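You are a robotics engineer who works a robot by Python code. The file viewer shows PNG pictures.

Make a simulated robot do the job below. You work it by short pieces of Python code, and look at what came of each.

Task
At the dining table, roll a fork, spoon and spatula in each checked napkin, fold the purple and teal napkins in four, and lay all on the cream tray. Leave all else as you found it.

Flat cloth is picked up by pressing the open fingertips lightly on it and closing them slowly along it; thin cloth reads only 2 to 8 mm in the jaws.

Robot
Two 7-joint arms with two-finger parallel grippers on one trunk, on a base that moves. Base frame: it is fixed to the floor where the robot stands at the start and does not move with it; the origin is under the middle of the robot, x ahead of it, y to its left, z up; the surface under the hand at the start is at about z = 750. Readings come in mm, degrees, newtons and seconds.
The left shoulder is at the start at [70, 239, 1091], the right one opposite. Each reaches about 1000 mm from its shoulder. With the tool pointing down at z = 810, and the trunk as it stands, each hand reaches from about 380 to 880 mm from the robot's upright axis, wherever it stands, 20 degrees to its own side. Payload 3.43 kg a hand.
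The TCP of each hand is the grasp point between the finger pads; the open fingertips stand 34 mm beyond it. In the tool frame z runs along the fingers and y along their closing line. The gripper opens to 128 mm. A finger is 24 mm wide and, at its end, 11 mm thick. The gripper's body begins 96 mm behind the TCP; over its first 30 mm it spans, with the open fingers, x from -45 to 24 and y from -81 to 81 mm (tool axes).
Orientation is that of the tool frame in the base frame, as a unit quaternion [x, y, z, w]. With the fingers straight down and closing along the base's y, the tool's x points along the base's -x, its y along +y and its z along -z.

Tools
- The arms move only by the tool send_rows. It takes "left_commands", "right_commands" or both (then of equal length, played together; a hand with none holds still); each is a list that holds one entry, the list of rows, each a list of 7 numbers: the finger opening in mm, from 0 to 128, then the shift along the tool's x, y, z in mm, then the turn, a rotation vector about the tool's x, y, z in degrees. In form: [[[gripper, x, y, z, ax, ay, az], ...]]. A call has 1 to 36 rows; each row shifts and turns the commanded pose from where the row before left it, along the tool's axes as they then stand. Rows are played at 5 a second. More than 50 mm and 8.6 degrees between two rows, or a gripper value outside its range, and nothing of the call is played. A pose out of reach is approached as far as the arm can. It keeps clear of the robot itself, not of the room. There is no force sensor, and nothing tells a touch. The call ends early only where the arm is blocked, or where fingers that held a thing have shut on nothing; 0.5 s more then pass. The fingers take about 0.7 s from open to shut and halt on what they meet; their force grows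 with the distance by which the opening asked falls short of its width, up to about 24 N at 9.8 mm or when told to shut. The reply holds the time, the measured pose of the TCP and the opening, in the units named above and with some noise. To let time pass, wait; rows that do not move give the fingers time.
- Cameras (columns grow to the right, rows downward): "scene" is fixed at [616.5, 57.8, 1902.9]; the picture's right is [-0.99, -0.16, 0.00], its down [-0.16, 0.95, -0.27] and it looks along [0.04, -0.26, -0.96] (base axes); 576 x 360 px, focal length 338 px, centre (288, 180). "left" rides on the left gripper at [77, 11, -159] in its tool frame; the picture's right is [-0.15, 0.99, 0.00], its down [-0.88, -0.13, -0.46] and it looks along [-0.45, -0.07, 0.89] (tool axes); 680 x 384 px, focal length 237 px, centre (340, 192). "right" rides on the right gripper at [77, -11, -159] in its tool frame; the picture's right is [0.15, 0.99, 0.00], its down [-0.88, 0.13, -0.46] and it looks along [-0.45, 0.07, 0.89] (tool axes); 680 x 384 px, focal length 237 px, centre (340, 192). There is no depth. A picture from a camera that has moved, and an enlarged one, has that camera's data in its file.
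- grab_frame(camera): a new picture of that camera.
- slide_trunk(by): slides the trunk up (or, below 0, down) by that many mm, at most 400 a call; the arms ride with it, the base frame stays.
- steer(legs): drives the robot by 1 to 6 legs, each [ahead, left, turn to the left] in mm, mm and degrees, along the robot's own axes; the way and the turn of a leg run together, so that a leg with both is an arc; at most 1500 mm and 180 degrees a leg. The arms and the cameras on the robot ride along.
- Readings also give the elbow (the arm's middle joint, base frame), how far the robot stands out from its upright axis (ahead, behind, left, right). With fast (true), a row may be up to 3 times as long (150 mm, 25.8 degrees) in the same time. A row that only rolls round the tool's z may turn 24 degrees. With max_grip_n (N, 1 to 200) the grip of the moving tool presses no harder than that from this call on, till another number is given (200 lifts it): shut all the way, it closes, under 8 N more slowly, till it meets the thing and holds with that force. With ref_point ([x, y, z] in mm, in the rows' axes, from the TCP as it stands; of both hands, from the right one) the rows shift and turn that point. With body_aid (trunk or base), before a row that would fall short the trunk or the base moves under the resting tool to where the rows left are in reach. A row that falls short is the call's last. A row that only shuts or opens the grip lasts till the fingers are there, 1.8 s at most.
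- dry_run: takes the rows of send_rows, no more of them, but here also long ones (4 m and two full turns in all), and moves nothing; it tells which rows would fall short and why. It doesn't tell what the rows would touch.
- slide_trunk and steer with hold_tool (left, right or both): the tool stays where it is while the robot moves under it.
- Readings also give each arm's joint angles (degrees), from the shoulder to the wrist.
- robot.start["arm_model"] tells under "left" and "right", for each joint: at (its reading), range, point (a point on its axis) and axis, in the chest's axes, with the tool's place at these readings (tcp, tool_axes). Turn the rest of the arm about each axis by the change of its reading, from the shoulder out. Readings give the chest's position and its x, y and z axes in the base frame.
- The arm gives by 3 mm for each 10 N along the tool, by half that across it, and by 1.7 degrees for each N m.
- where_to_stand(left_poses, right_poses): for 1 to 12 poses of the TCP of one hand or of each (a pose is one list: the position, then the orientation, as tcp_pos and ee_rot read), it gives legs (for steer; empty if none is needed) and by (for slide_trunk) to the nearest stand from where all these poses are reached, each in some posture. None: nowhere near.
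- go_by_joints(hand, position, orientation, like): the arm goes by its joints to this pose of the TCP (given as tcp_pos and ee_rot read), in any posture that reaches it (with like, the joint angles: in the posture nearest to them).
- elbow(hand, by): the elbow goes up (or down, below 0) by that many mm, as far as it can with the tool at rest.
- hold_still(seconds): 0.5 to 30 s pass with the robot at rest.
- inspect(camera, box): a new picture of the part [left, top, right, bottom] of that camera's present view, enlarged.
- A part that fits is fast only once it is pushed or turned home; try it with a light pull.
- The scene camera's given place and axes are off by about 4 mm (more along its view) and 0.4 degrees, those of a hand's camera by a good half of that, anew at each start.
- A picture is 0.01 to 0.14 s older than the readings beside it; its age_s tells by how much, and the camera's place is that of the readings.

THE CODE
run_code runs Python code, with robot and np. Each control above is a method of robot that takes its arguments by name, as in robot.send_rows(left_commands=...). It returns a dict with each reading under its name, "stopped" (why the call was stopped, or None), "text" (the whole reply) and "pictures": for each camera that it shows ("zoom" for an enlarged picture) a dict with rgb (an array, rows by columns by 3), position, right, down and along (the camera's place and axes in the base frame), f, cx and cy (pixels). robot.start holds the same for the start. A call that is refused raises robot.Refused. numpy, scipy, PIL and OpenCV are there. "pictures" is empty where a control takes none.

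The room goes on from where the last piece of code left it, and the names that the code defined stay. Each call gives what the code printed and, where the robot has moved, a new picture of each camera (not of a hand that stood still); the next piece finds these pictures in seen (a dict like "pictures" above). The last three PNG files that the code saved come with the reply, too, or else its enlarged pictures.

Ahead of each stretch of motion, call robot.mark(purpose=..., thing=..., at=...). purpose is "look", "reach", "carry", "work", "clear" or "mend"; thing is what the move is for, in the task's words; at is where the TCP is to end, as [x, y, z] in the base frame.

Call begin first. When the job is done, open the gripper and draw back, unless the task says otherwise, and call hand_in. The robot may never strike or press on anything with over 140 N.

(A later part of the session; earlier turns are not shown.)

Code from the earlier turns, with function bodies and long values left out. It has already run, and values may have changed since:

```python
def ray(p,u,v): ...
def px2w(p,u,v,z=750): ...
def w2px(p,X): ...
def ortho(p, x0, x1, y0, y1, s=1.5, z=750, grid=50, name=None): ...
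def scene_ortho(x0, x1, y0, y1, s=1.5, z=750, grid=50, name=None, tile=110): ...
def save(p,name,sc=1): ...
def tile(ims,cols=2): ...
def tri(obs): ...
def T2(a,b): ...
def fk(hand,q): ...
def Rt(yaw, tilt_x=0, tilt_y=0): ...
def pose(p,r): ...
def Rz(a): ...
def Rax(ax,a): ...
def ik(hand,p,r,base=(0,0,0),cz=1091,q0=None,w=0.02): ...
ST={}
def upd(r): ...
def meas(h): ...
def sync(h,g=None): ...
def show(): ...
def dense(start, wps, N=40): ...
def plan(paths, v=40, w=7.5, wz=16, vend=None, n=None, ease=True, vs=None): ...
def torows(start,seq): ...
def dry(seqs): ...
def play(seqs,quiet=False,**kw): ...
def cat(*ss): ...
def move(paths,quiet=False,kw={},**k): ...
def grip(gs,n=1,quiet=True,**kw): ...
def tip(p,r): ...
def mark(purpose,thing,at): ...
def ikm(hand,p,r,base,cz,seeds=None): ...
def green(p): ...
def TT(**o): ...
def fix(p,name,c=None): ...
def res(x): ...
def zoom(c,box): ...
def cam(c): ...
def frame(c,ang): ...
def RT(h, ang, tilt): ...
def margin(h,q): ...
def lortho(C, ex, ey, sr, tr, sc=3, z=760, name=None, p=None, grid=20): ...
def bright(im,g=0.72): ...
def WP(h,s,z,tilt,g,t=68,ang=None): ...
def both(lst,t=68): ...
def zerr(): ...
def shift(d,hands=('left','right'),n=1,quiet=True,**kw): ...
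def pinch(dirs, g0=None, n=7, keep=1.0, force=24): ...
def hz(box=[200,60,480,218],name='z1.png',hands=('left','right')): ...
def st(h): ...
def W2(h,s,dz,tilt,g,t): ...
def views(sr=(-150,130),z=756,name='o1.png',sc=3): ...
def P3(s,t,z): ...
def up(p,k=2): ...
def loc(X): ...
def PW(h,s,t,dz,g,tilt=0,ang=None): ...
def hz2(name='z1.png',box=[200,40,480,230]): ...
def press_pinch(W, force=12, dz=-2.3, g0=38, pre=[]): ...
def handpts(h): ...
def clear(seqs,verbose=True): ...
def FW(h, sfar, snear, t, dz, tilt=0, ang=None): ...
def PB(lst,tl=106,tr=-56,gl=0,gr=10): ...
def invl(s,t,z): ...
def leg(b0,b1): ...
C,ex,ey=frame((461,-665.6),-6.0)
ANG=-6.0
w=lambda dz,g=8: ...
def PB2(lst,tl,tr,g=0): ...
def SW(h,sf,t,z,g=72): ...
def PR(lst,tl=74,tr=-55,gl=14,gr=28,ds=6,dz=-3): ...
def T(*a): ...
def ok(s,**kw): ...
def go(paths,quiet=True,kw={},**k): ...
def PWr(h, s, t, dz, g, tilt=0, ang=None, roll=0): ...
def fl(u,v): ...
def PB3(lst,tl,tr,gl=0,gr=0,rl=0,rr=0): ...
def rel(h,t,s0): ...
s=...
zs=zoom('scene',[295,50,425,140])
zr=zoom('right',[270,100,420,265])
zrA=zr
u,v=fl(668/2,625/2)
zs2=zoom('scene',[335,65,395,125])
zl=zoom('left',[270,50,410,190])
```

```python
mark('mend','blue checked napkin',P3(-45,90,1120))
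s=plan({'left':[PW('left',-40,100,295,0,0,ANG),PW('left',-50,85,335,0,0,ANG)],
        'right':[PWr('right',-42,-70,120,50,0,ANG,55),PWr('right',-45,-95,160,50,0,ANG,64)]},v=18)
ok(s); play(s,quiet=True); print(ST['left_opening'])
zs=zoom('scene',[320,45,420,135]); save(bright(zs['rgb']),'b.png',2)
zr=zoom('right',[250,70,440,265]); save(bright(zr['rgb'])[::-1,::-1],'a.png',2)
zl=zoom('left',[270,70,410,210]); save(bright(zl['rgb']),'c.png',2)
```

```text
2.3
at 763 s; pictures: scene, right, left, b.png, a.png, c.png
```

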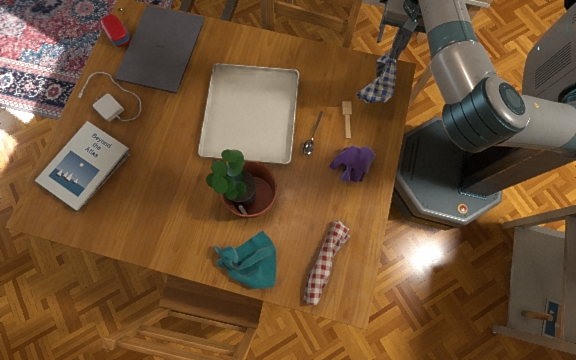

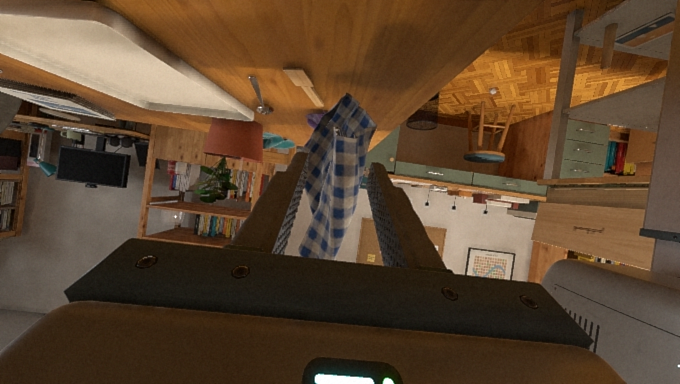

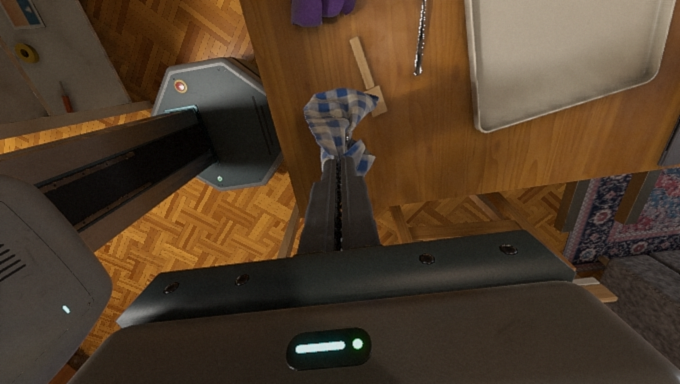

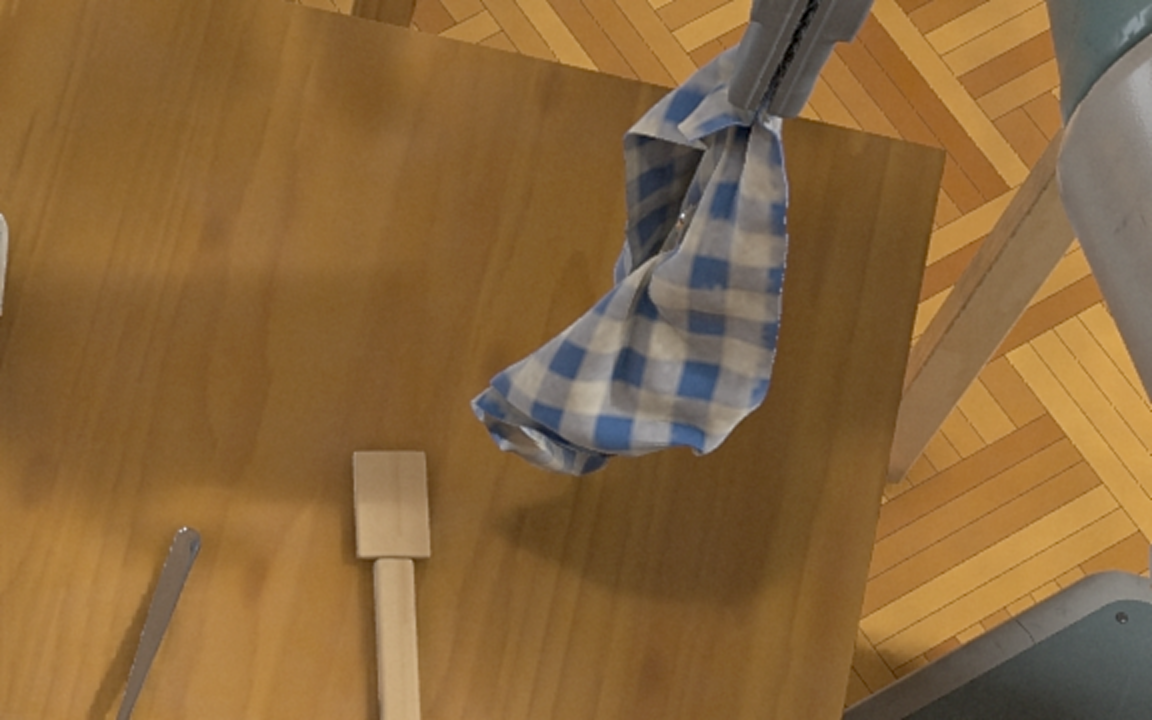

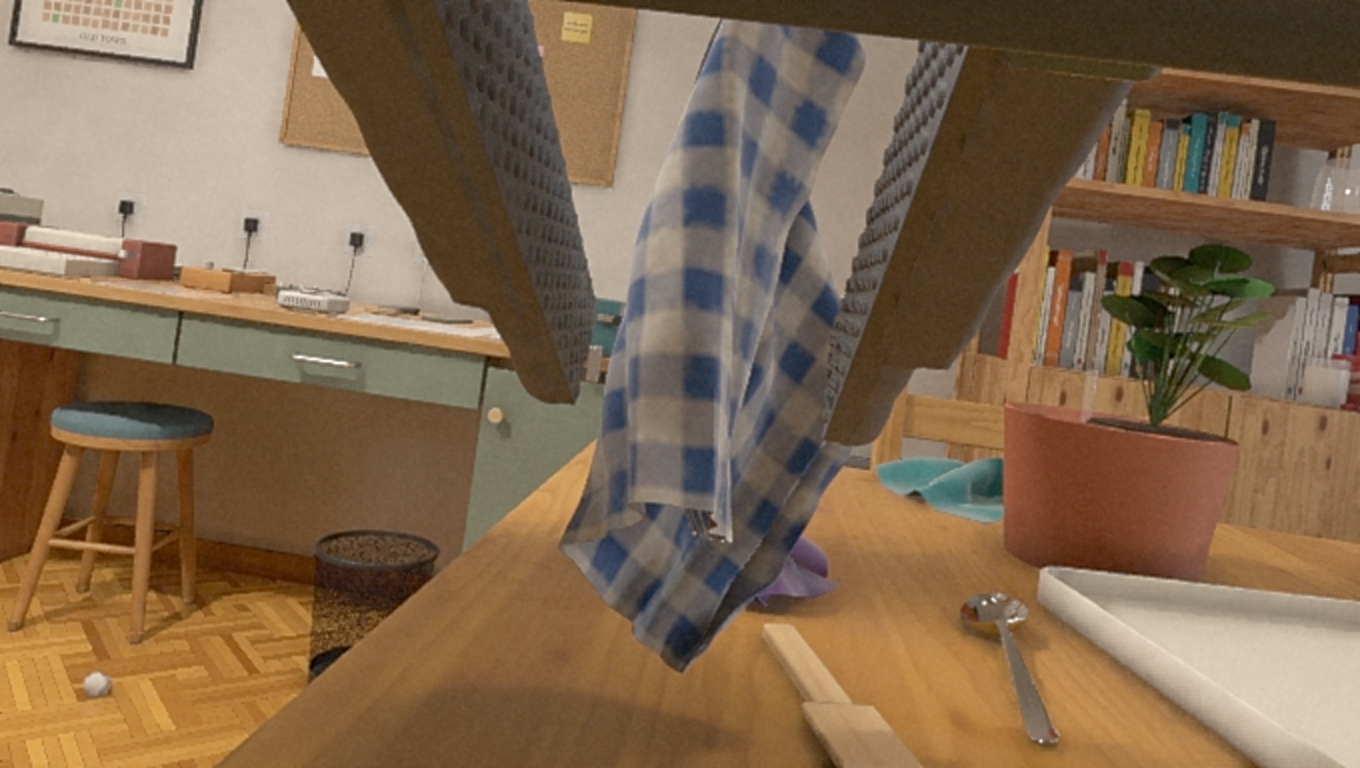

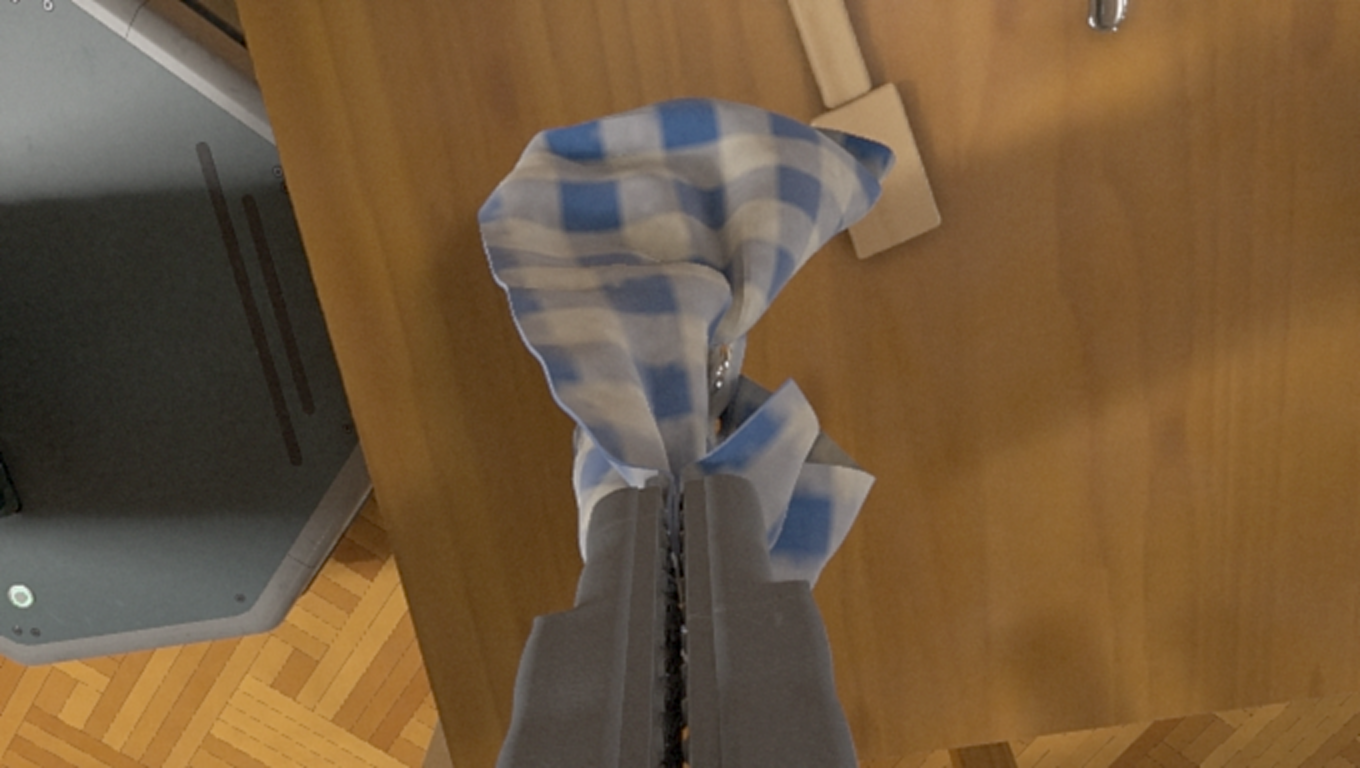

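```python
zr2=zoom('right',[295,88,385,165]); save(bright(zr2['rgb'])[::-1,::-1],'a.png',2)
zr3=zoom('right',[285,160,375,262]); save(bright(zr3['rgb'])[::-1,::-1],'b.png',2)
zs2=zoom('scene',[350,50,410,108]); save(bright(zs2['rgb']),'c.png',2)
```

```text
at 767 s; pictures: a.png, b.png, c.png
```

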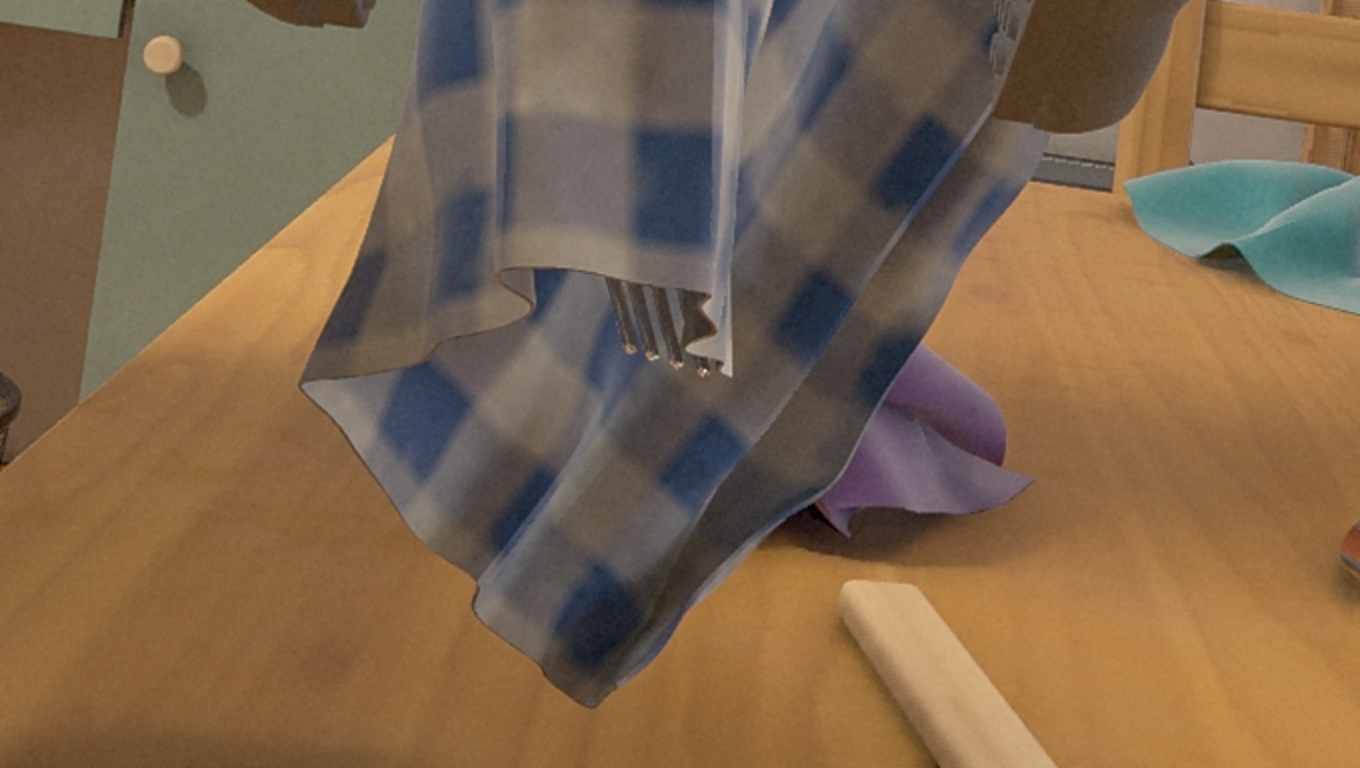

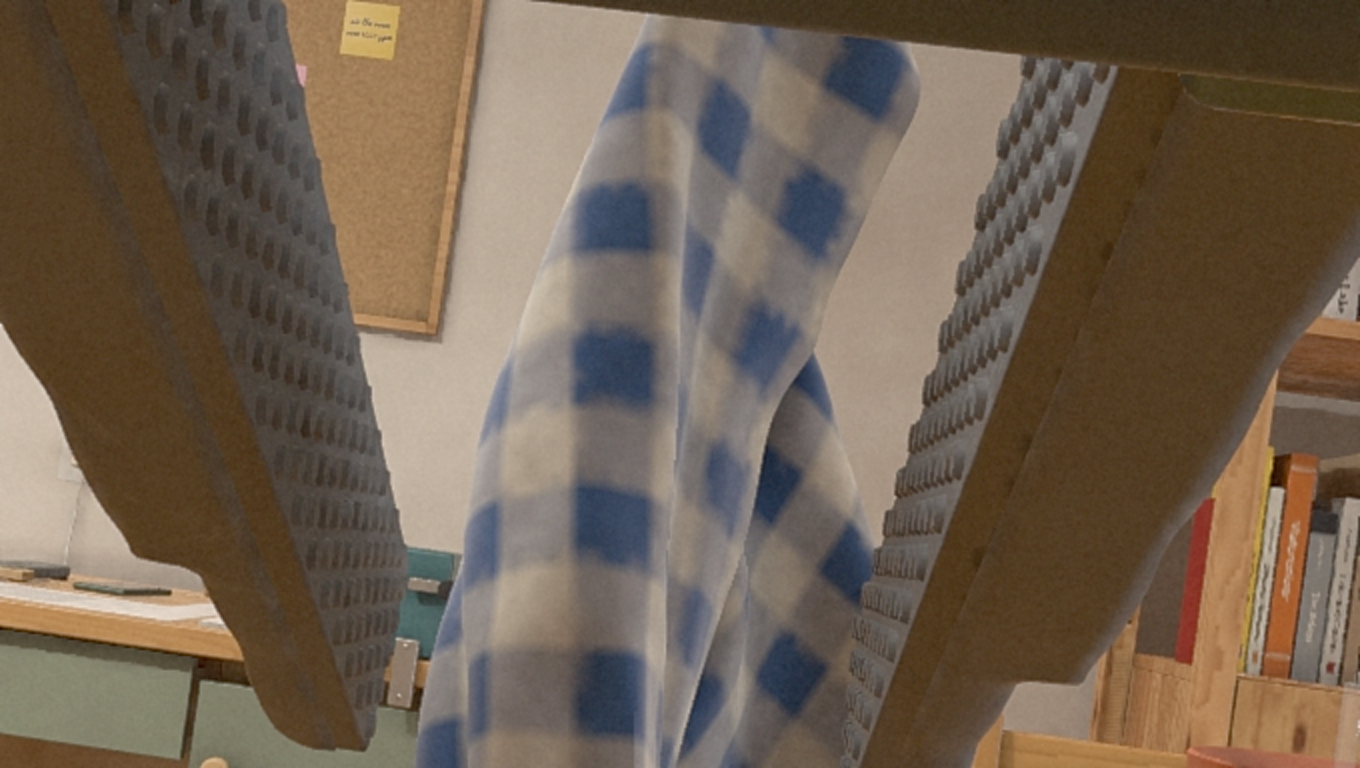

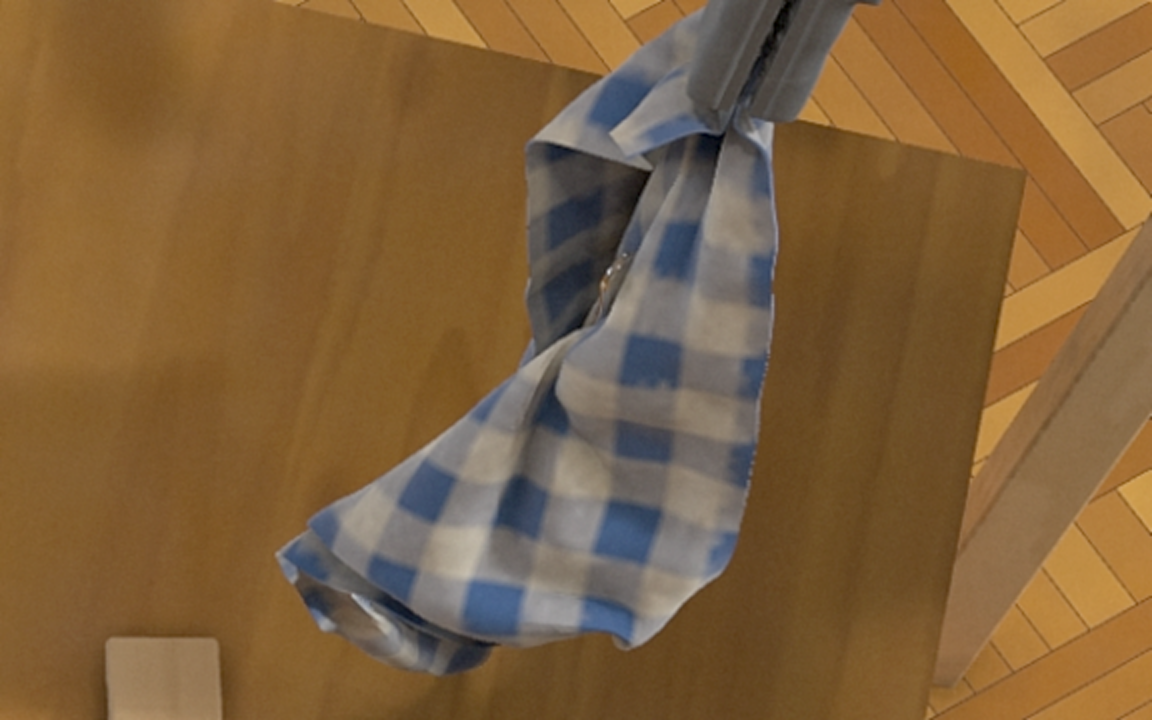

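```python
def raypt(p,u,v,t):
    o=loc(p['position']); q=loc(px2w(p,u,v,700)) if False else None
    d=ray(p,u,v); d=np.array(d[1] if isinstance(d,tuple) else d); dl=np.array([d@ex,d@ey,d[2]])
    return o+dl*(t-o[1])/dl[1]
A=zr2
for t in (20,45,70): print(raypt(A,*fl(730/2,375/2),t).round(), raypt(A,*fl(590/2,705/2),t).round(), raypt(A,*fl(650/2,355/2),t).round())
mark('mend','blue checked napkin',P3(-15,-40,890))
go({'right':[PWr('right',-5,-40,135,44,0,ANG+15,64)]},v=25)
zr4=zoom('right',[270,90,410,210]); save(bright(zr4['rgb'])[::-1,::-1],'a.png',2)
```

```text
[-38.  20.  92.] [-51.  20.  45.] [-49.  20.  93.]
[-38.  45.  85.] [-52.  45.  35.] [-50.  45.  86.]
[-38.  70.  79.] [-53.  70.  25.] [-51.  70.  80.]
at 769 s; pictures: scene, right, a.png
```

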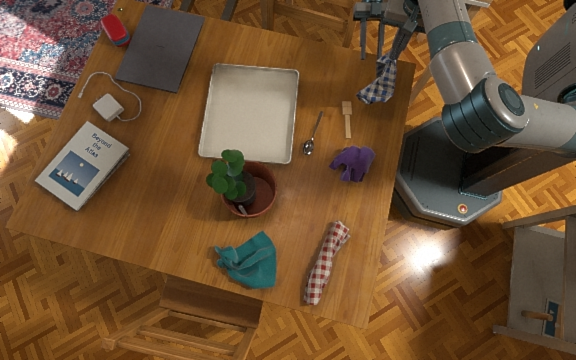

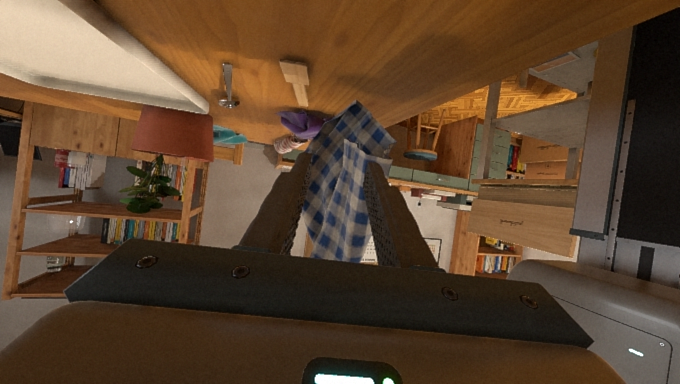

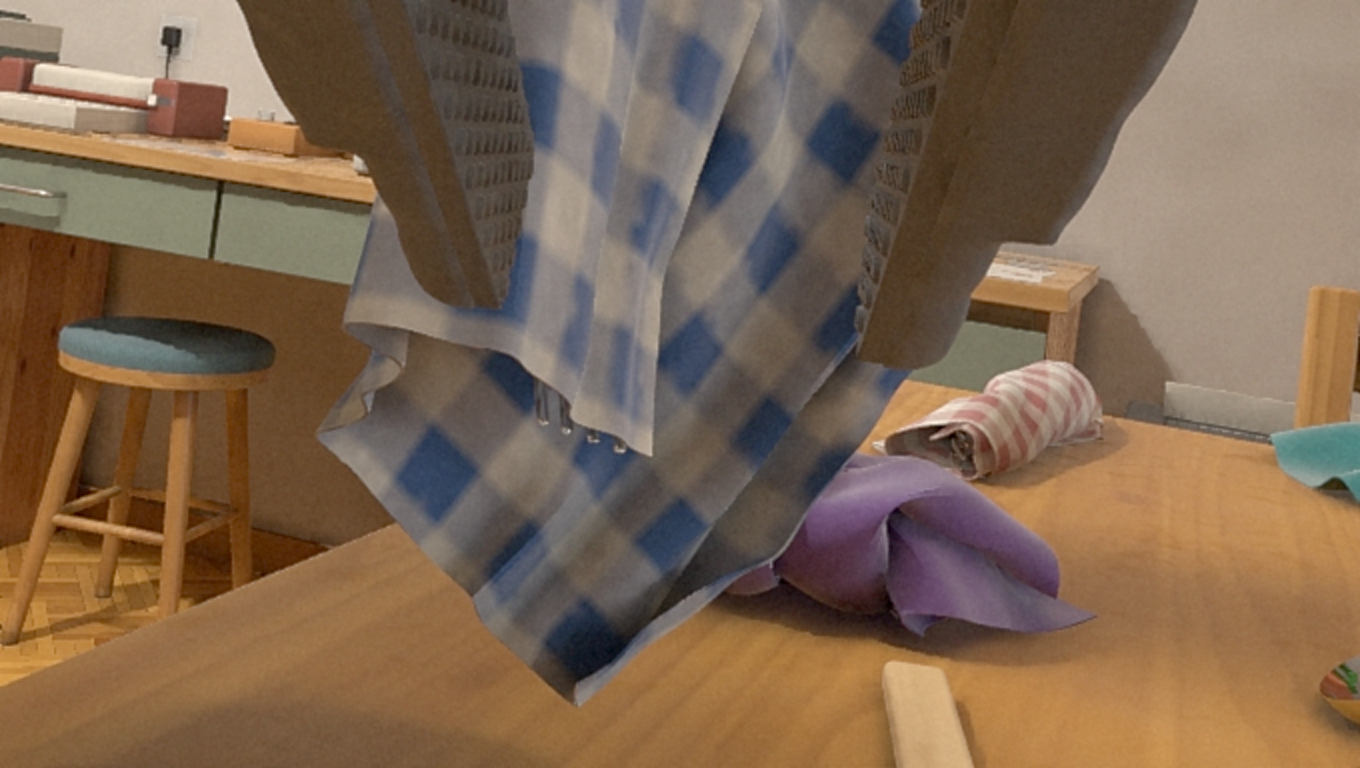

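```python
B=zr4
for nm,a,b in [('FR',(730,375),(651,456)),('TR',(592,705),(578,703)),('fold',(302,385),(318,434)),('tine1',(629,350),(542,421)),('tine4',(704,372),(620,448)),('edge a',(500,272),(345,326)),('edge b',(710,292),(517,356)),('edge c',(715,332),(573,403))]:
    print(nm,end=' '); T((A,*fl(a[0]/2,a[1]/2)),(B,*fl(b[0]/2,b[1]/2)))
```

```text
FR [-38.4  55.9  82.9] [0.4 0.4]
TR [-52.9  72.8  24.5] [0.5 0.5]
fold [-96.6  26.5  80.5] [0.7 0.7]
tine1 [-52.6  31.6  90.5] [0.5 0.5]
tine4 [-42.1  47.5  85. ] [0.5 0.5]
edge a [-66.5 -20.9 110.5] [0.4 0.4]
edge b [-42.   -8.4 108.8] [0.3 0.3]
edge c [-40.9  16.4  98.2] [0.3 0.3]
at 769 s; pictures: none, as the robot has not moved
```

```python
for nm,a,b in [('side',(475,590),(475,595)),('tail',(838,478),(785,555)),('blue sq top',(597,560),(590,592)),('blue2',(710,415),(682,505)),('tail2',(1048,135),(912,372))]:
    print(nm,end=' '); T((A,*fl(a[0]/2,a[1]/2)),(B,*fl(b[0]/2,b[1]/2)))
zl=zoom('left',[270,70,410,210])
T((zl,893/2,155/2),(zs2,277/2,555/2)); T((zl,482/2,215/2),(zs2,725/2,570/2));T((zl,793/2,380/2),(zs2,615/2,135/2))
```

```text
side [-71.6  53.7  47.2] [1.4 1.4]
tail [-18.4  99.   57.6] [0.5 0.5]
blue sq top [-55.3  77.8  45.8] [1.1 1.1]
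blue2 [-40.9  90.4  66.5] [0.1 0.1]
tail2 [  7.   84.8 112.8] [7.8 7.8]
[ 12.3 118.2 150.1] [0.6 0.6]
[-93.5 125.8 203.9] [1.5 1.5]
[-27.5 111.3 339. ] [0.8 0.8]
at 769 s; pictures: 1103_zoom.png
```

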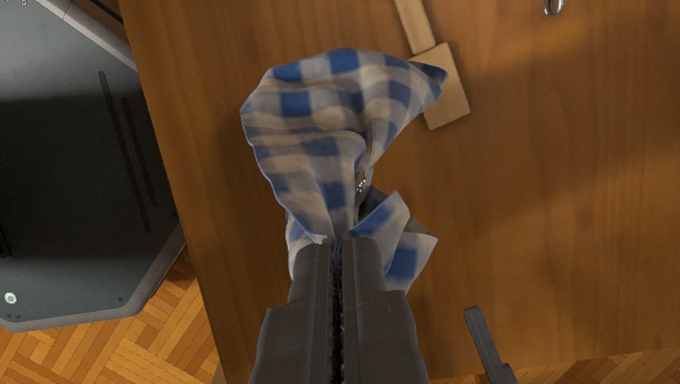

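```python
mark('mend','blue checked napkin',P3(-62,57,875))
s=plan({'left':[PW('left',-50,85,385,0,0,ANG),PW('left',-50,85,415,0,0,ANG),PW('left',-50,85,415,0,0,ANG)],
        'right':[PWr('right',-55,-40,126,44,0,ANG-8,72),PWr('right',-92,5,128,44,0,ANG-30,80),PWr('right',-72,40,124,44,0,ANG-30,80)]},v=22)
ok(s); play(s,quiet=True)
robot.hold_still(seconds=0.6)
B2=zoom('right',[270,90,410,230]); save(bright(B2['rgb'])[::-1,::-1],'a.png',2)
print(np.array(fl(*w2px(B2,P3(-53,73,855))))*2)
```

```text
[688.03736575 452.85857943]
at 772 s; pictures: scene, right, left, a.png
```

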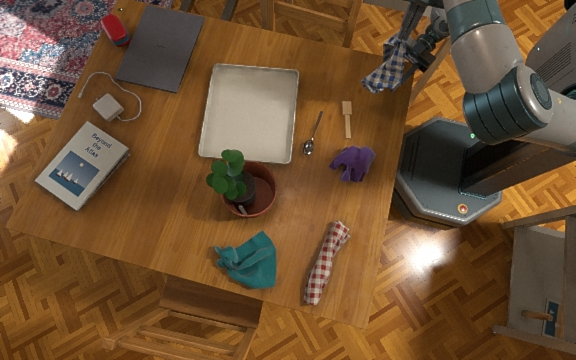

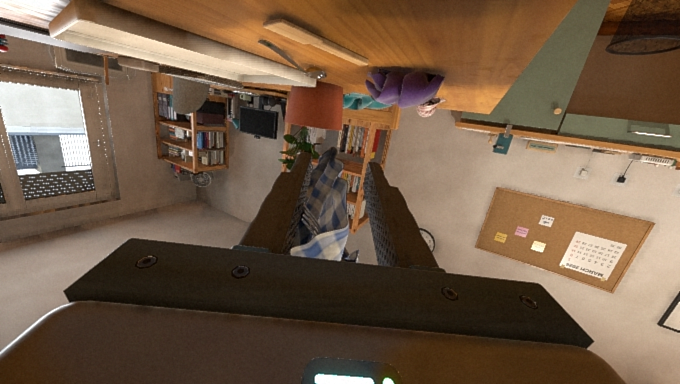

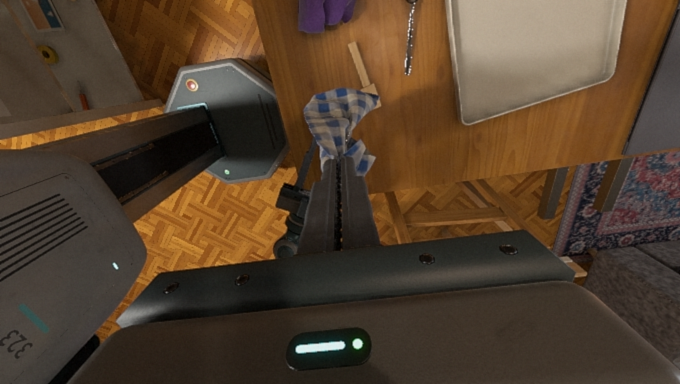

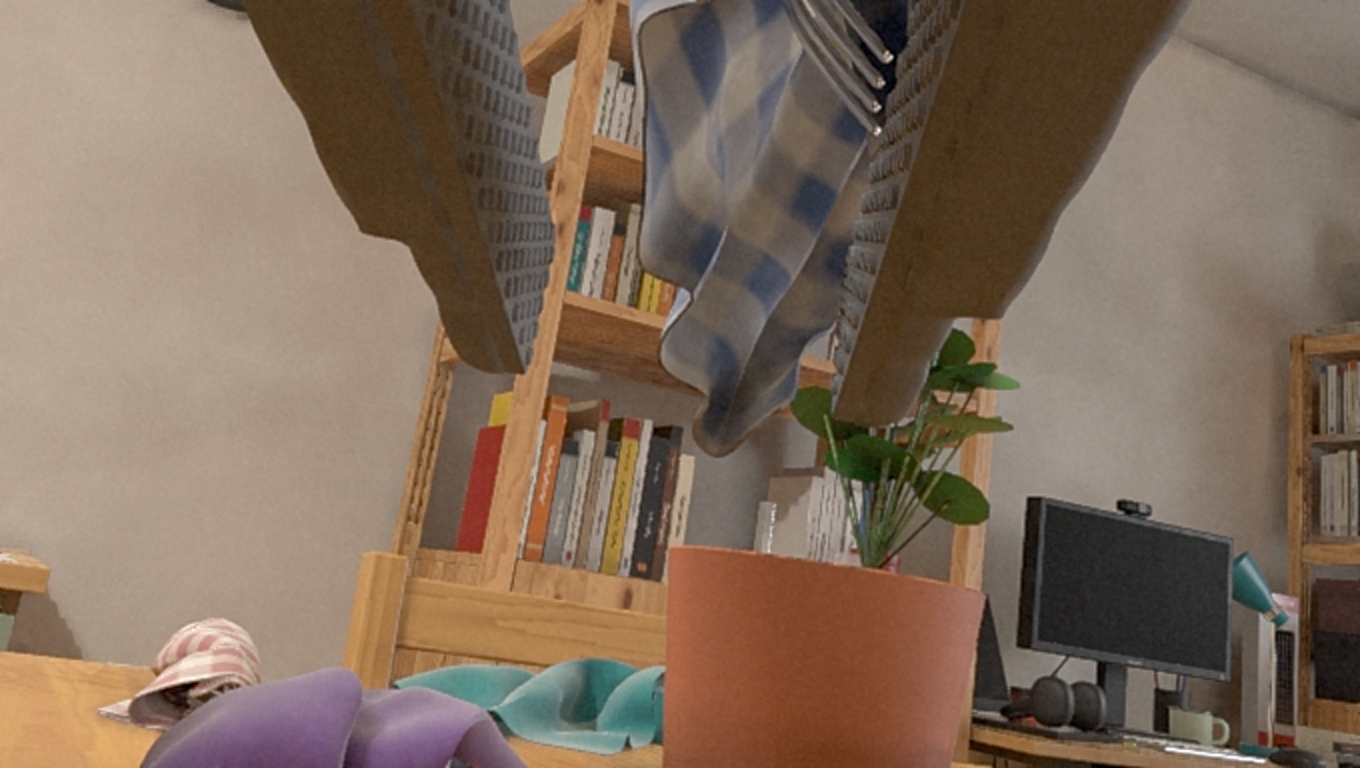

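```python
s=plan({'right':[PWr('right',-43,88,121,40,0,ANG-30,80)]},v=18)
s2={'right':[(s['right'][-1][0],s['right'][-1][1],g) for g in (25,10,0,0,0)]}
play(ok(cat(s,s2)),quiet=True,max_grip_n=12); print(ST['right_opening'])
B2=zoom('right',[270,90,410,230]); save(bright(B2['rgb'])[::-1,::-1],'a.png',2)
```

```text
2.3
at 777 s; pictures: scene, right, a.png
```

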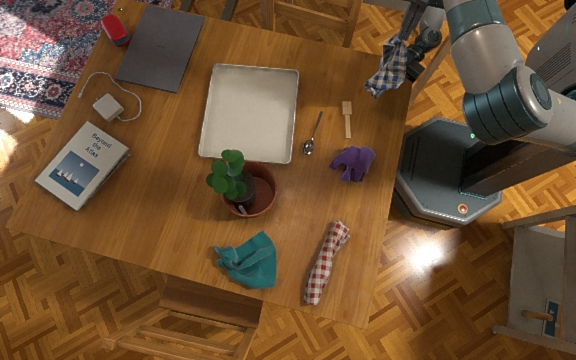

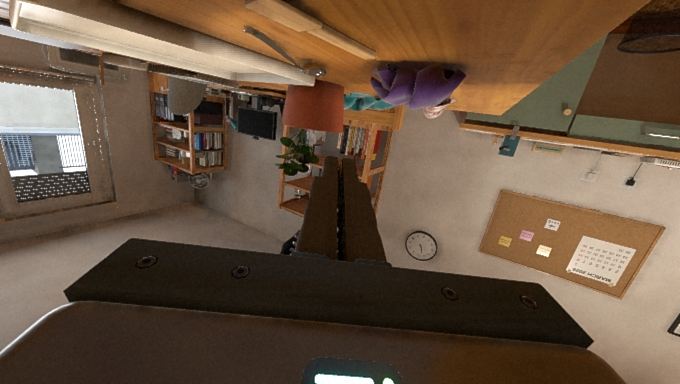

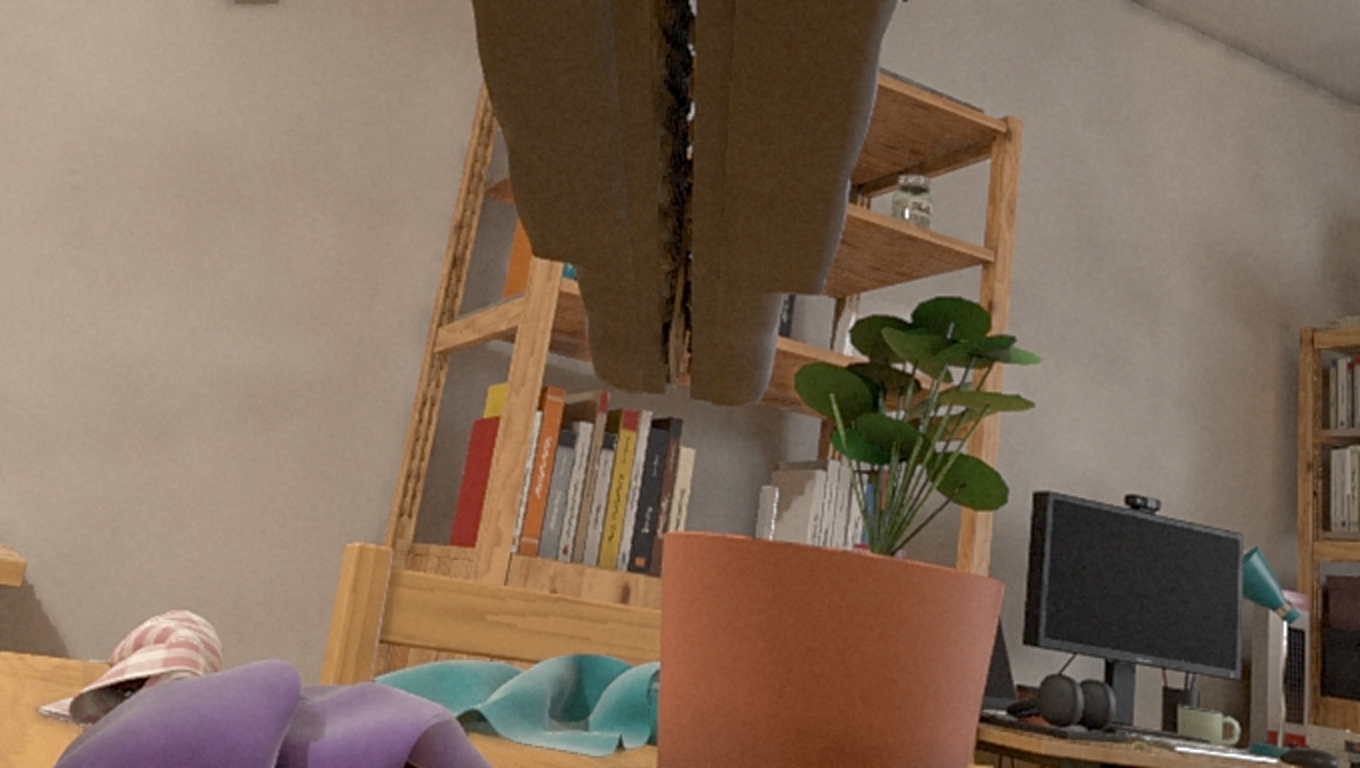

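```python
mark('mend','blue checked napkin',P3(-45,-30,1165))
s=plan({'right':[PWr('right',-45,10,170,0,0,ANG-20,65),PWr('right',-45,-50,280,0,0,ANG-5,42),PWr('right',-45,-25,385,0,0,ANG,20)],
        'left':[PWr('left',-45,140,400,0,0,ANG,-5),PWr('left',-40,200,305,0,0,ANG,-15),PWr('left',-35,150,185,0,0,ANG,-35)]},v=26)
ok(s); play(s,quiet=True); print(ST['left_opening'],ST['right_opening'])
zs=zoom('scene',[320,20,440,135]); save(bright(zs['rgb']),'b.png',2)
```

```text
2.3 2.3
at 782 s; pictures: scene, right, left, b.png
```

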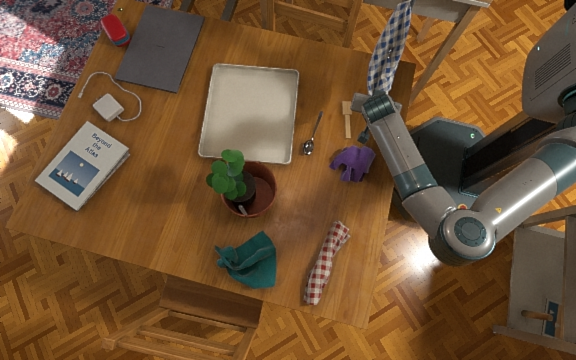

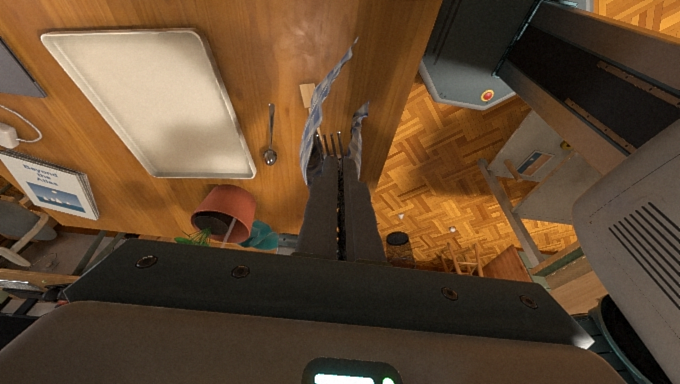

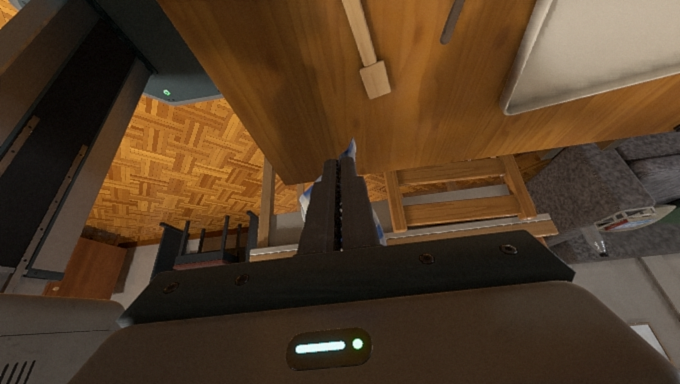

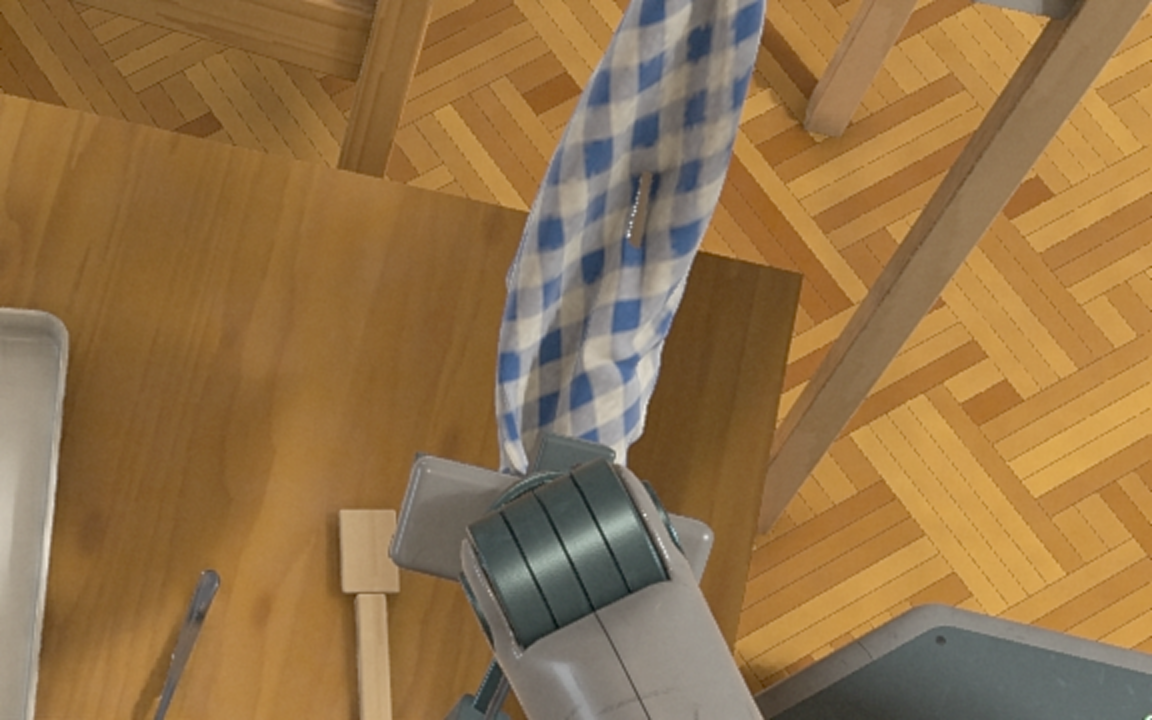

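```python
mark('mend','blue checked napkin',P3(10,150,900))
s=plan({'left':[PWr('left',-38,85,135,0,0,ANG,-42)]},v=26)
s=cat(s,{'left':[(s['left'][-1][0],s['left'][-1][1],g) for g in (25,44)]})
play(ok(s),quiet=True)
go({'left':[PWr('left',-20,125,150,44,0,ANG-5,-52),PWr('left',15,135,165,44,0,ANG-12,-64)]},v=28)
robot.hold_still(seconds=0.8)
A=zoom('left',[250,70,430,260]); save(bright(A['rgb'])[::-1,::-1],'a.png',2)
zs=zoom('scene',[320,20,440,135]); save(bright(zs['rgb']),'b.png',2)
Rr_=zoom('right',[260,30,420,200]); save(bright(Rr_['rgb']),'c.png',2)
```

```text
at 787 s; pictures: scene, left, a.png, b.png, c.png
```

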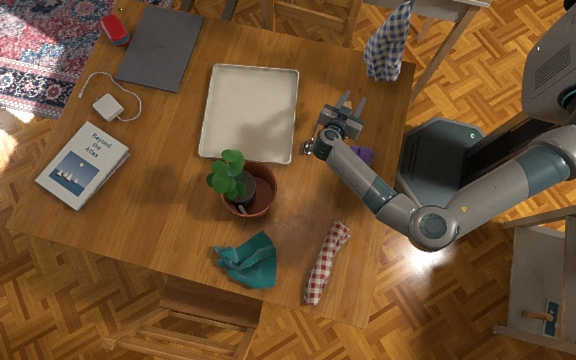

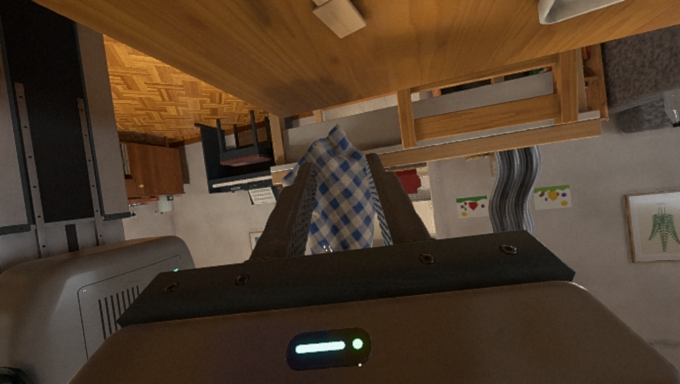

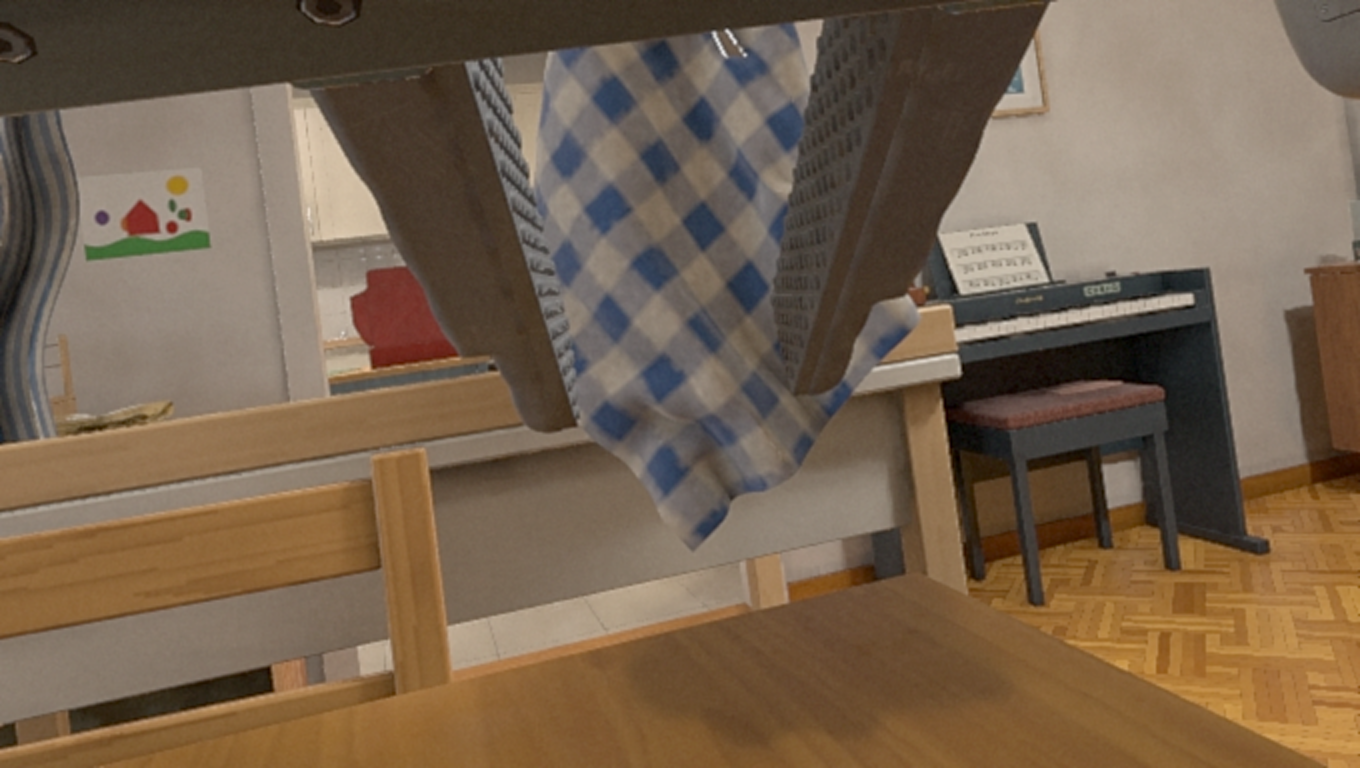

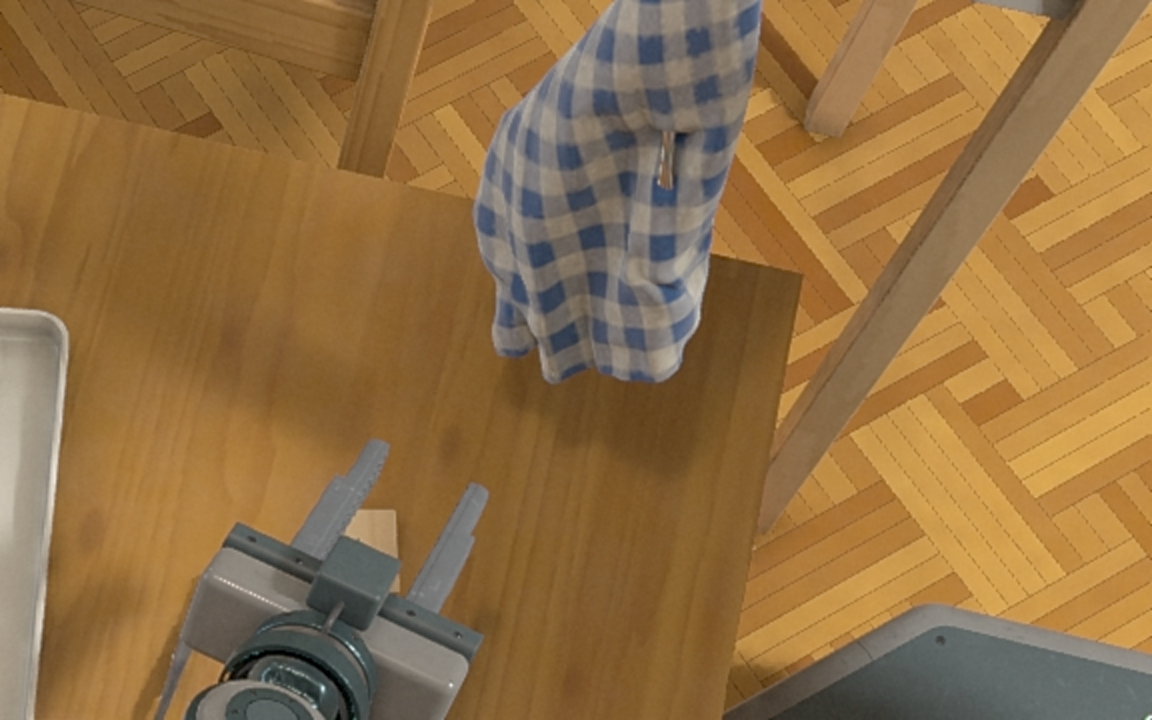

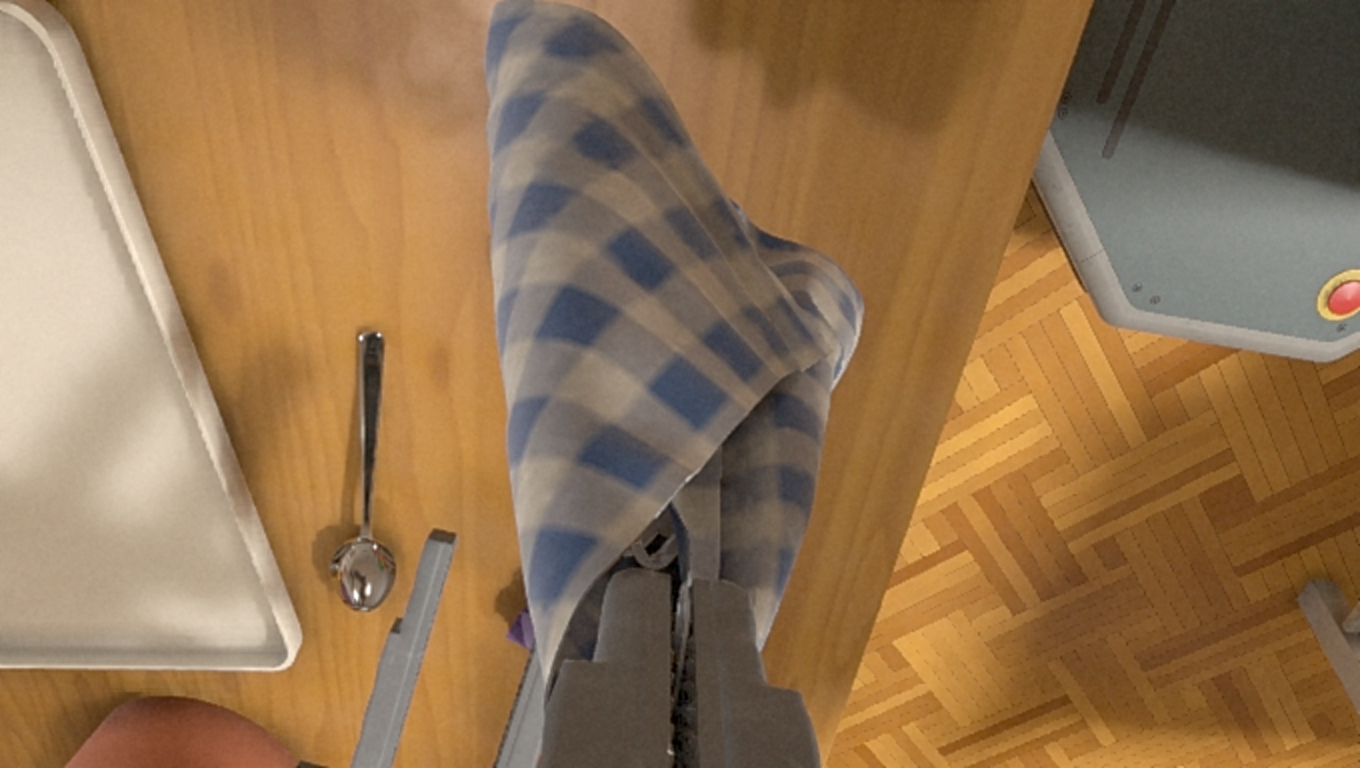

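```python
mark('mend','blue checked napkin',P3(-30,-15,1165))
go({'right':[PWr('right',-30,-15,385,0,0,ANG-80,12)],'left':[PWr('left',-10,135,185,44,0,ANG-4,-64)]},v=28,wz=9)
robot.hold_still(seconds=0.8)
A=zoom('left',[250,70,430,260]); save(bright(A['rgb'])[::-1,::-1],'a.png',2)
zs=zoom('scene',[330,0,430,100]); save(bright(zs['rgb']),'b.png',2)
```

```text
at 791 s; pictures: scene, right, left, a.png, b.png
```

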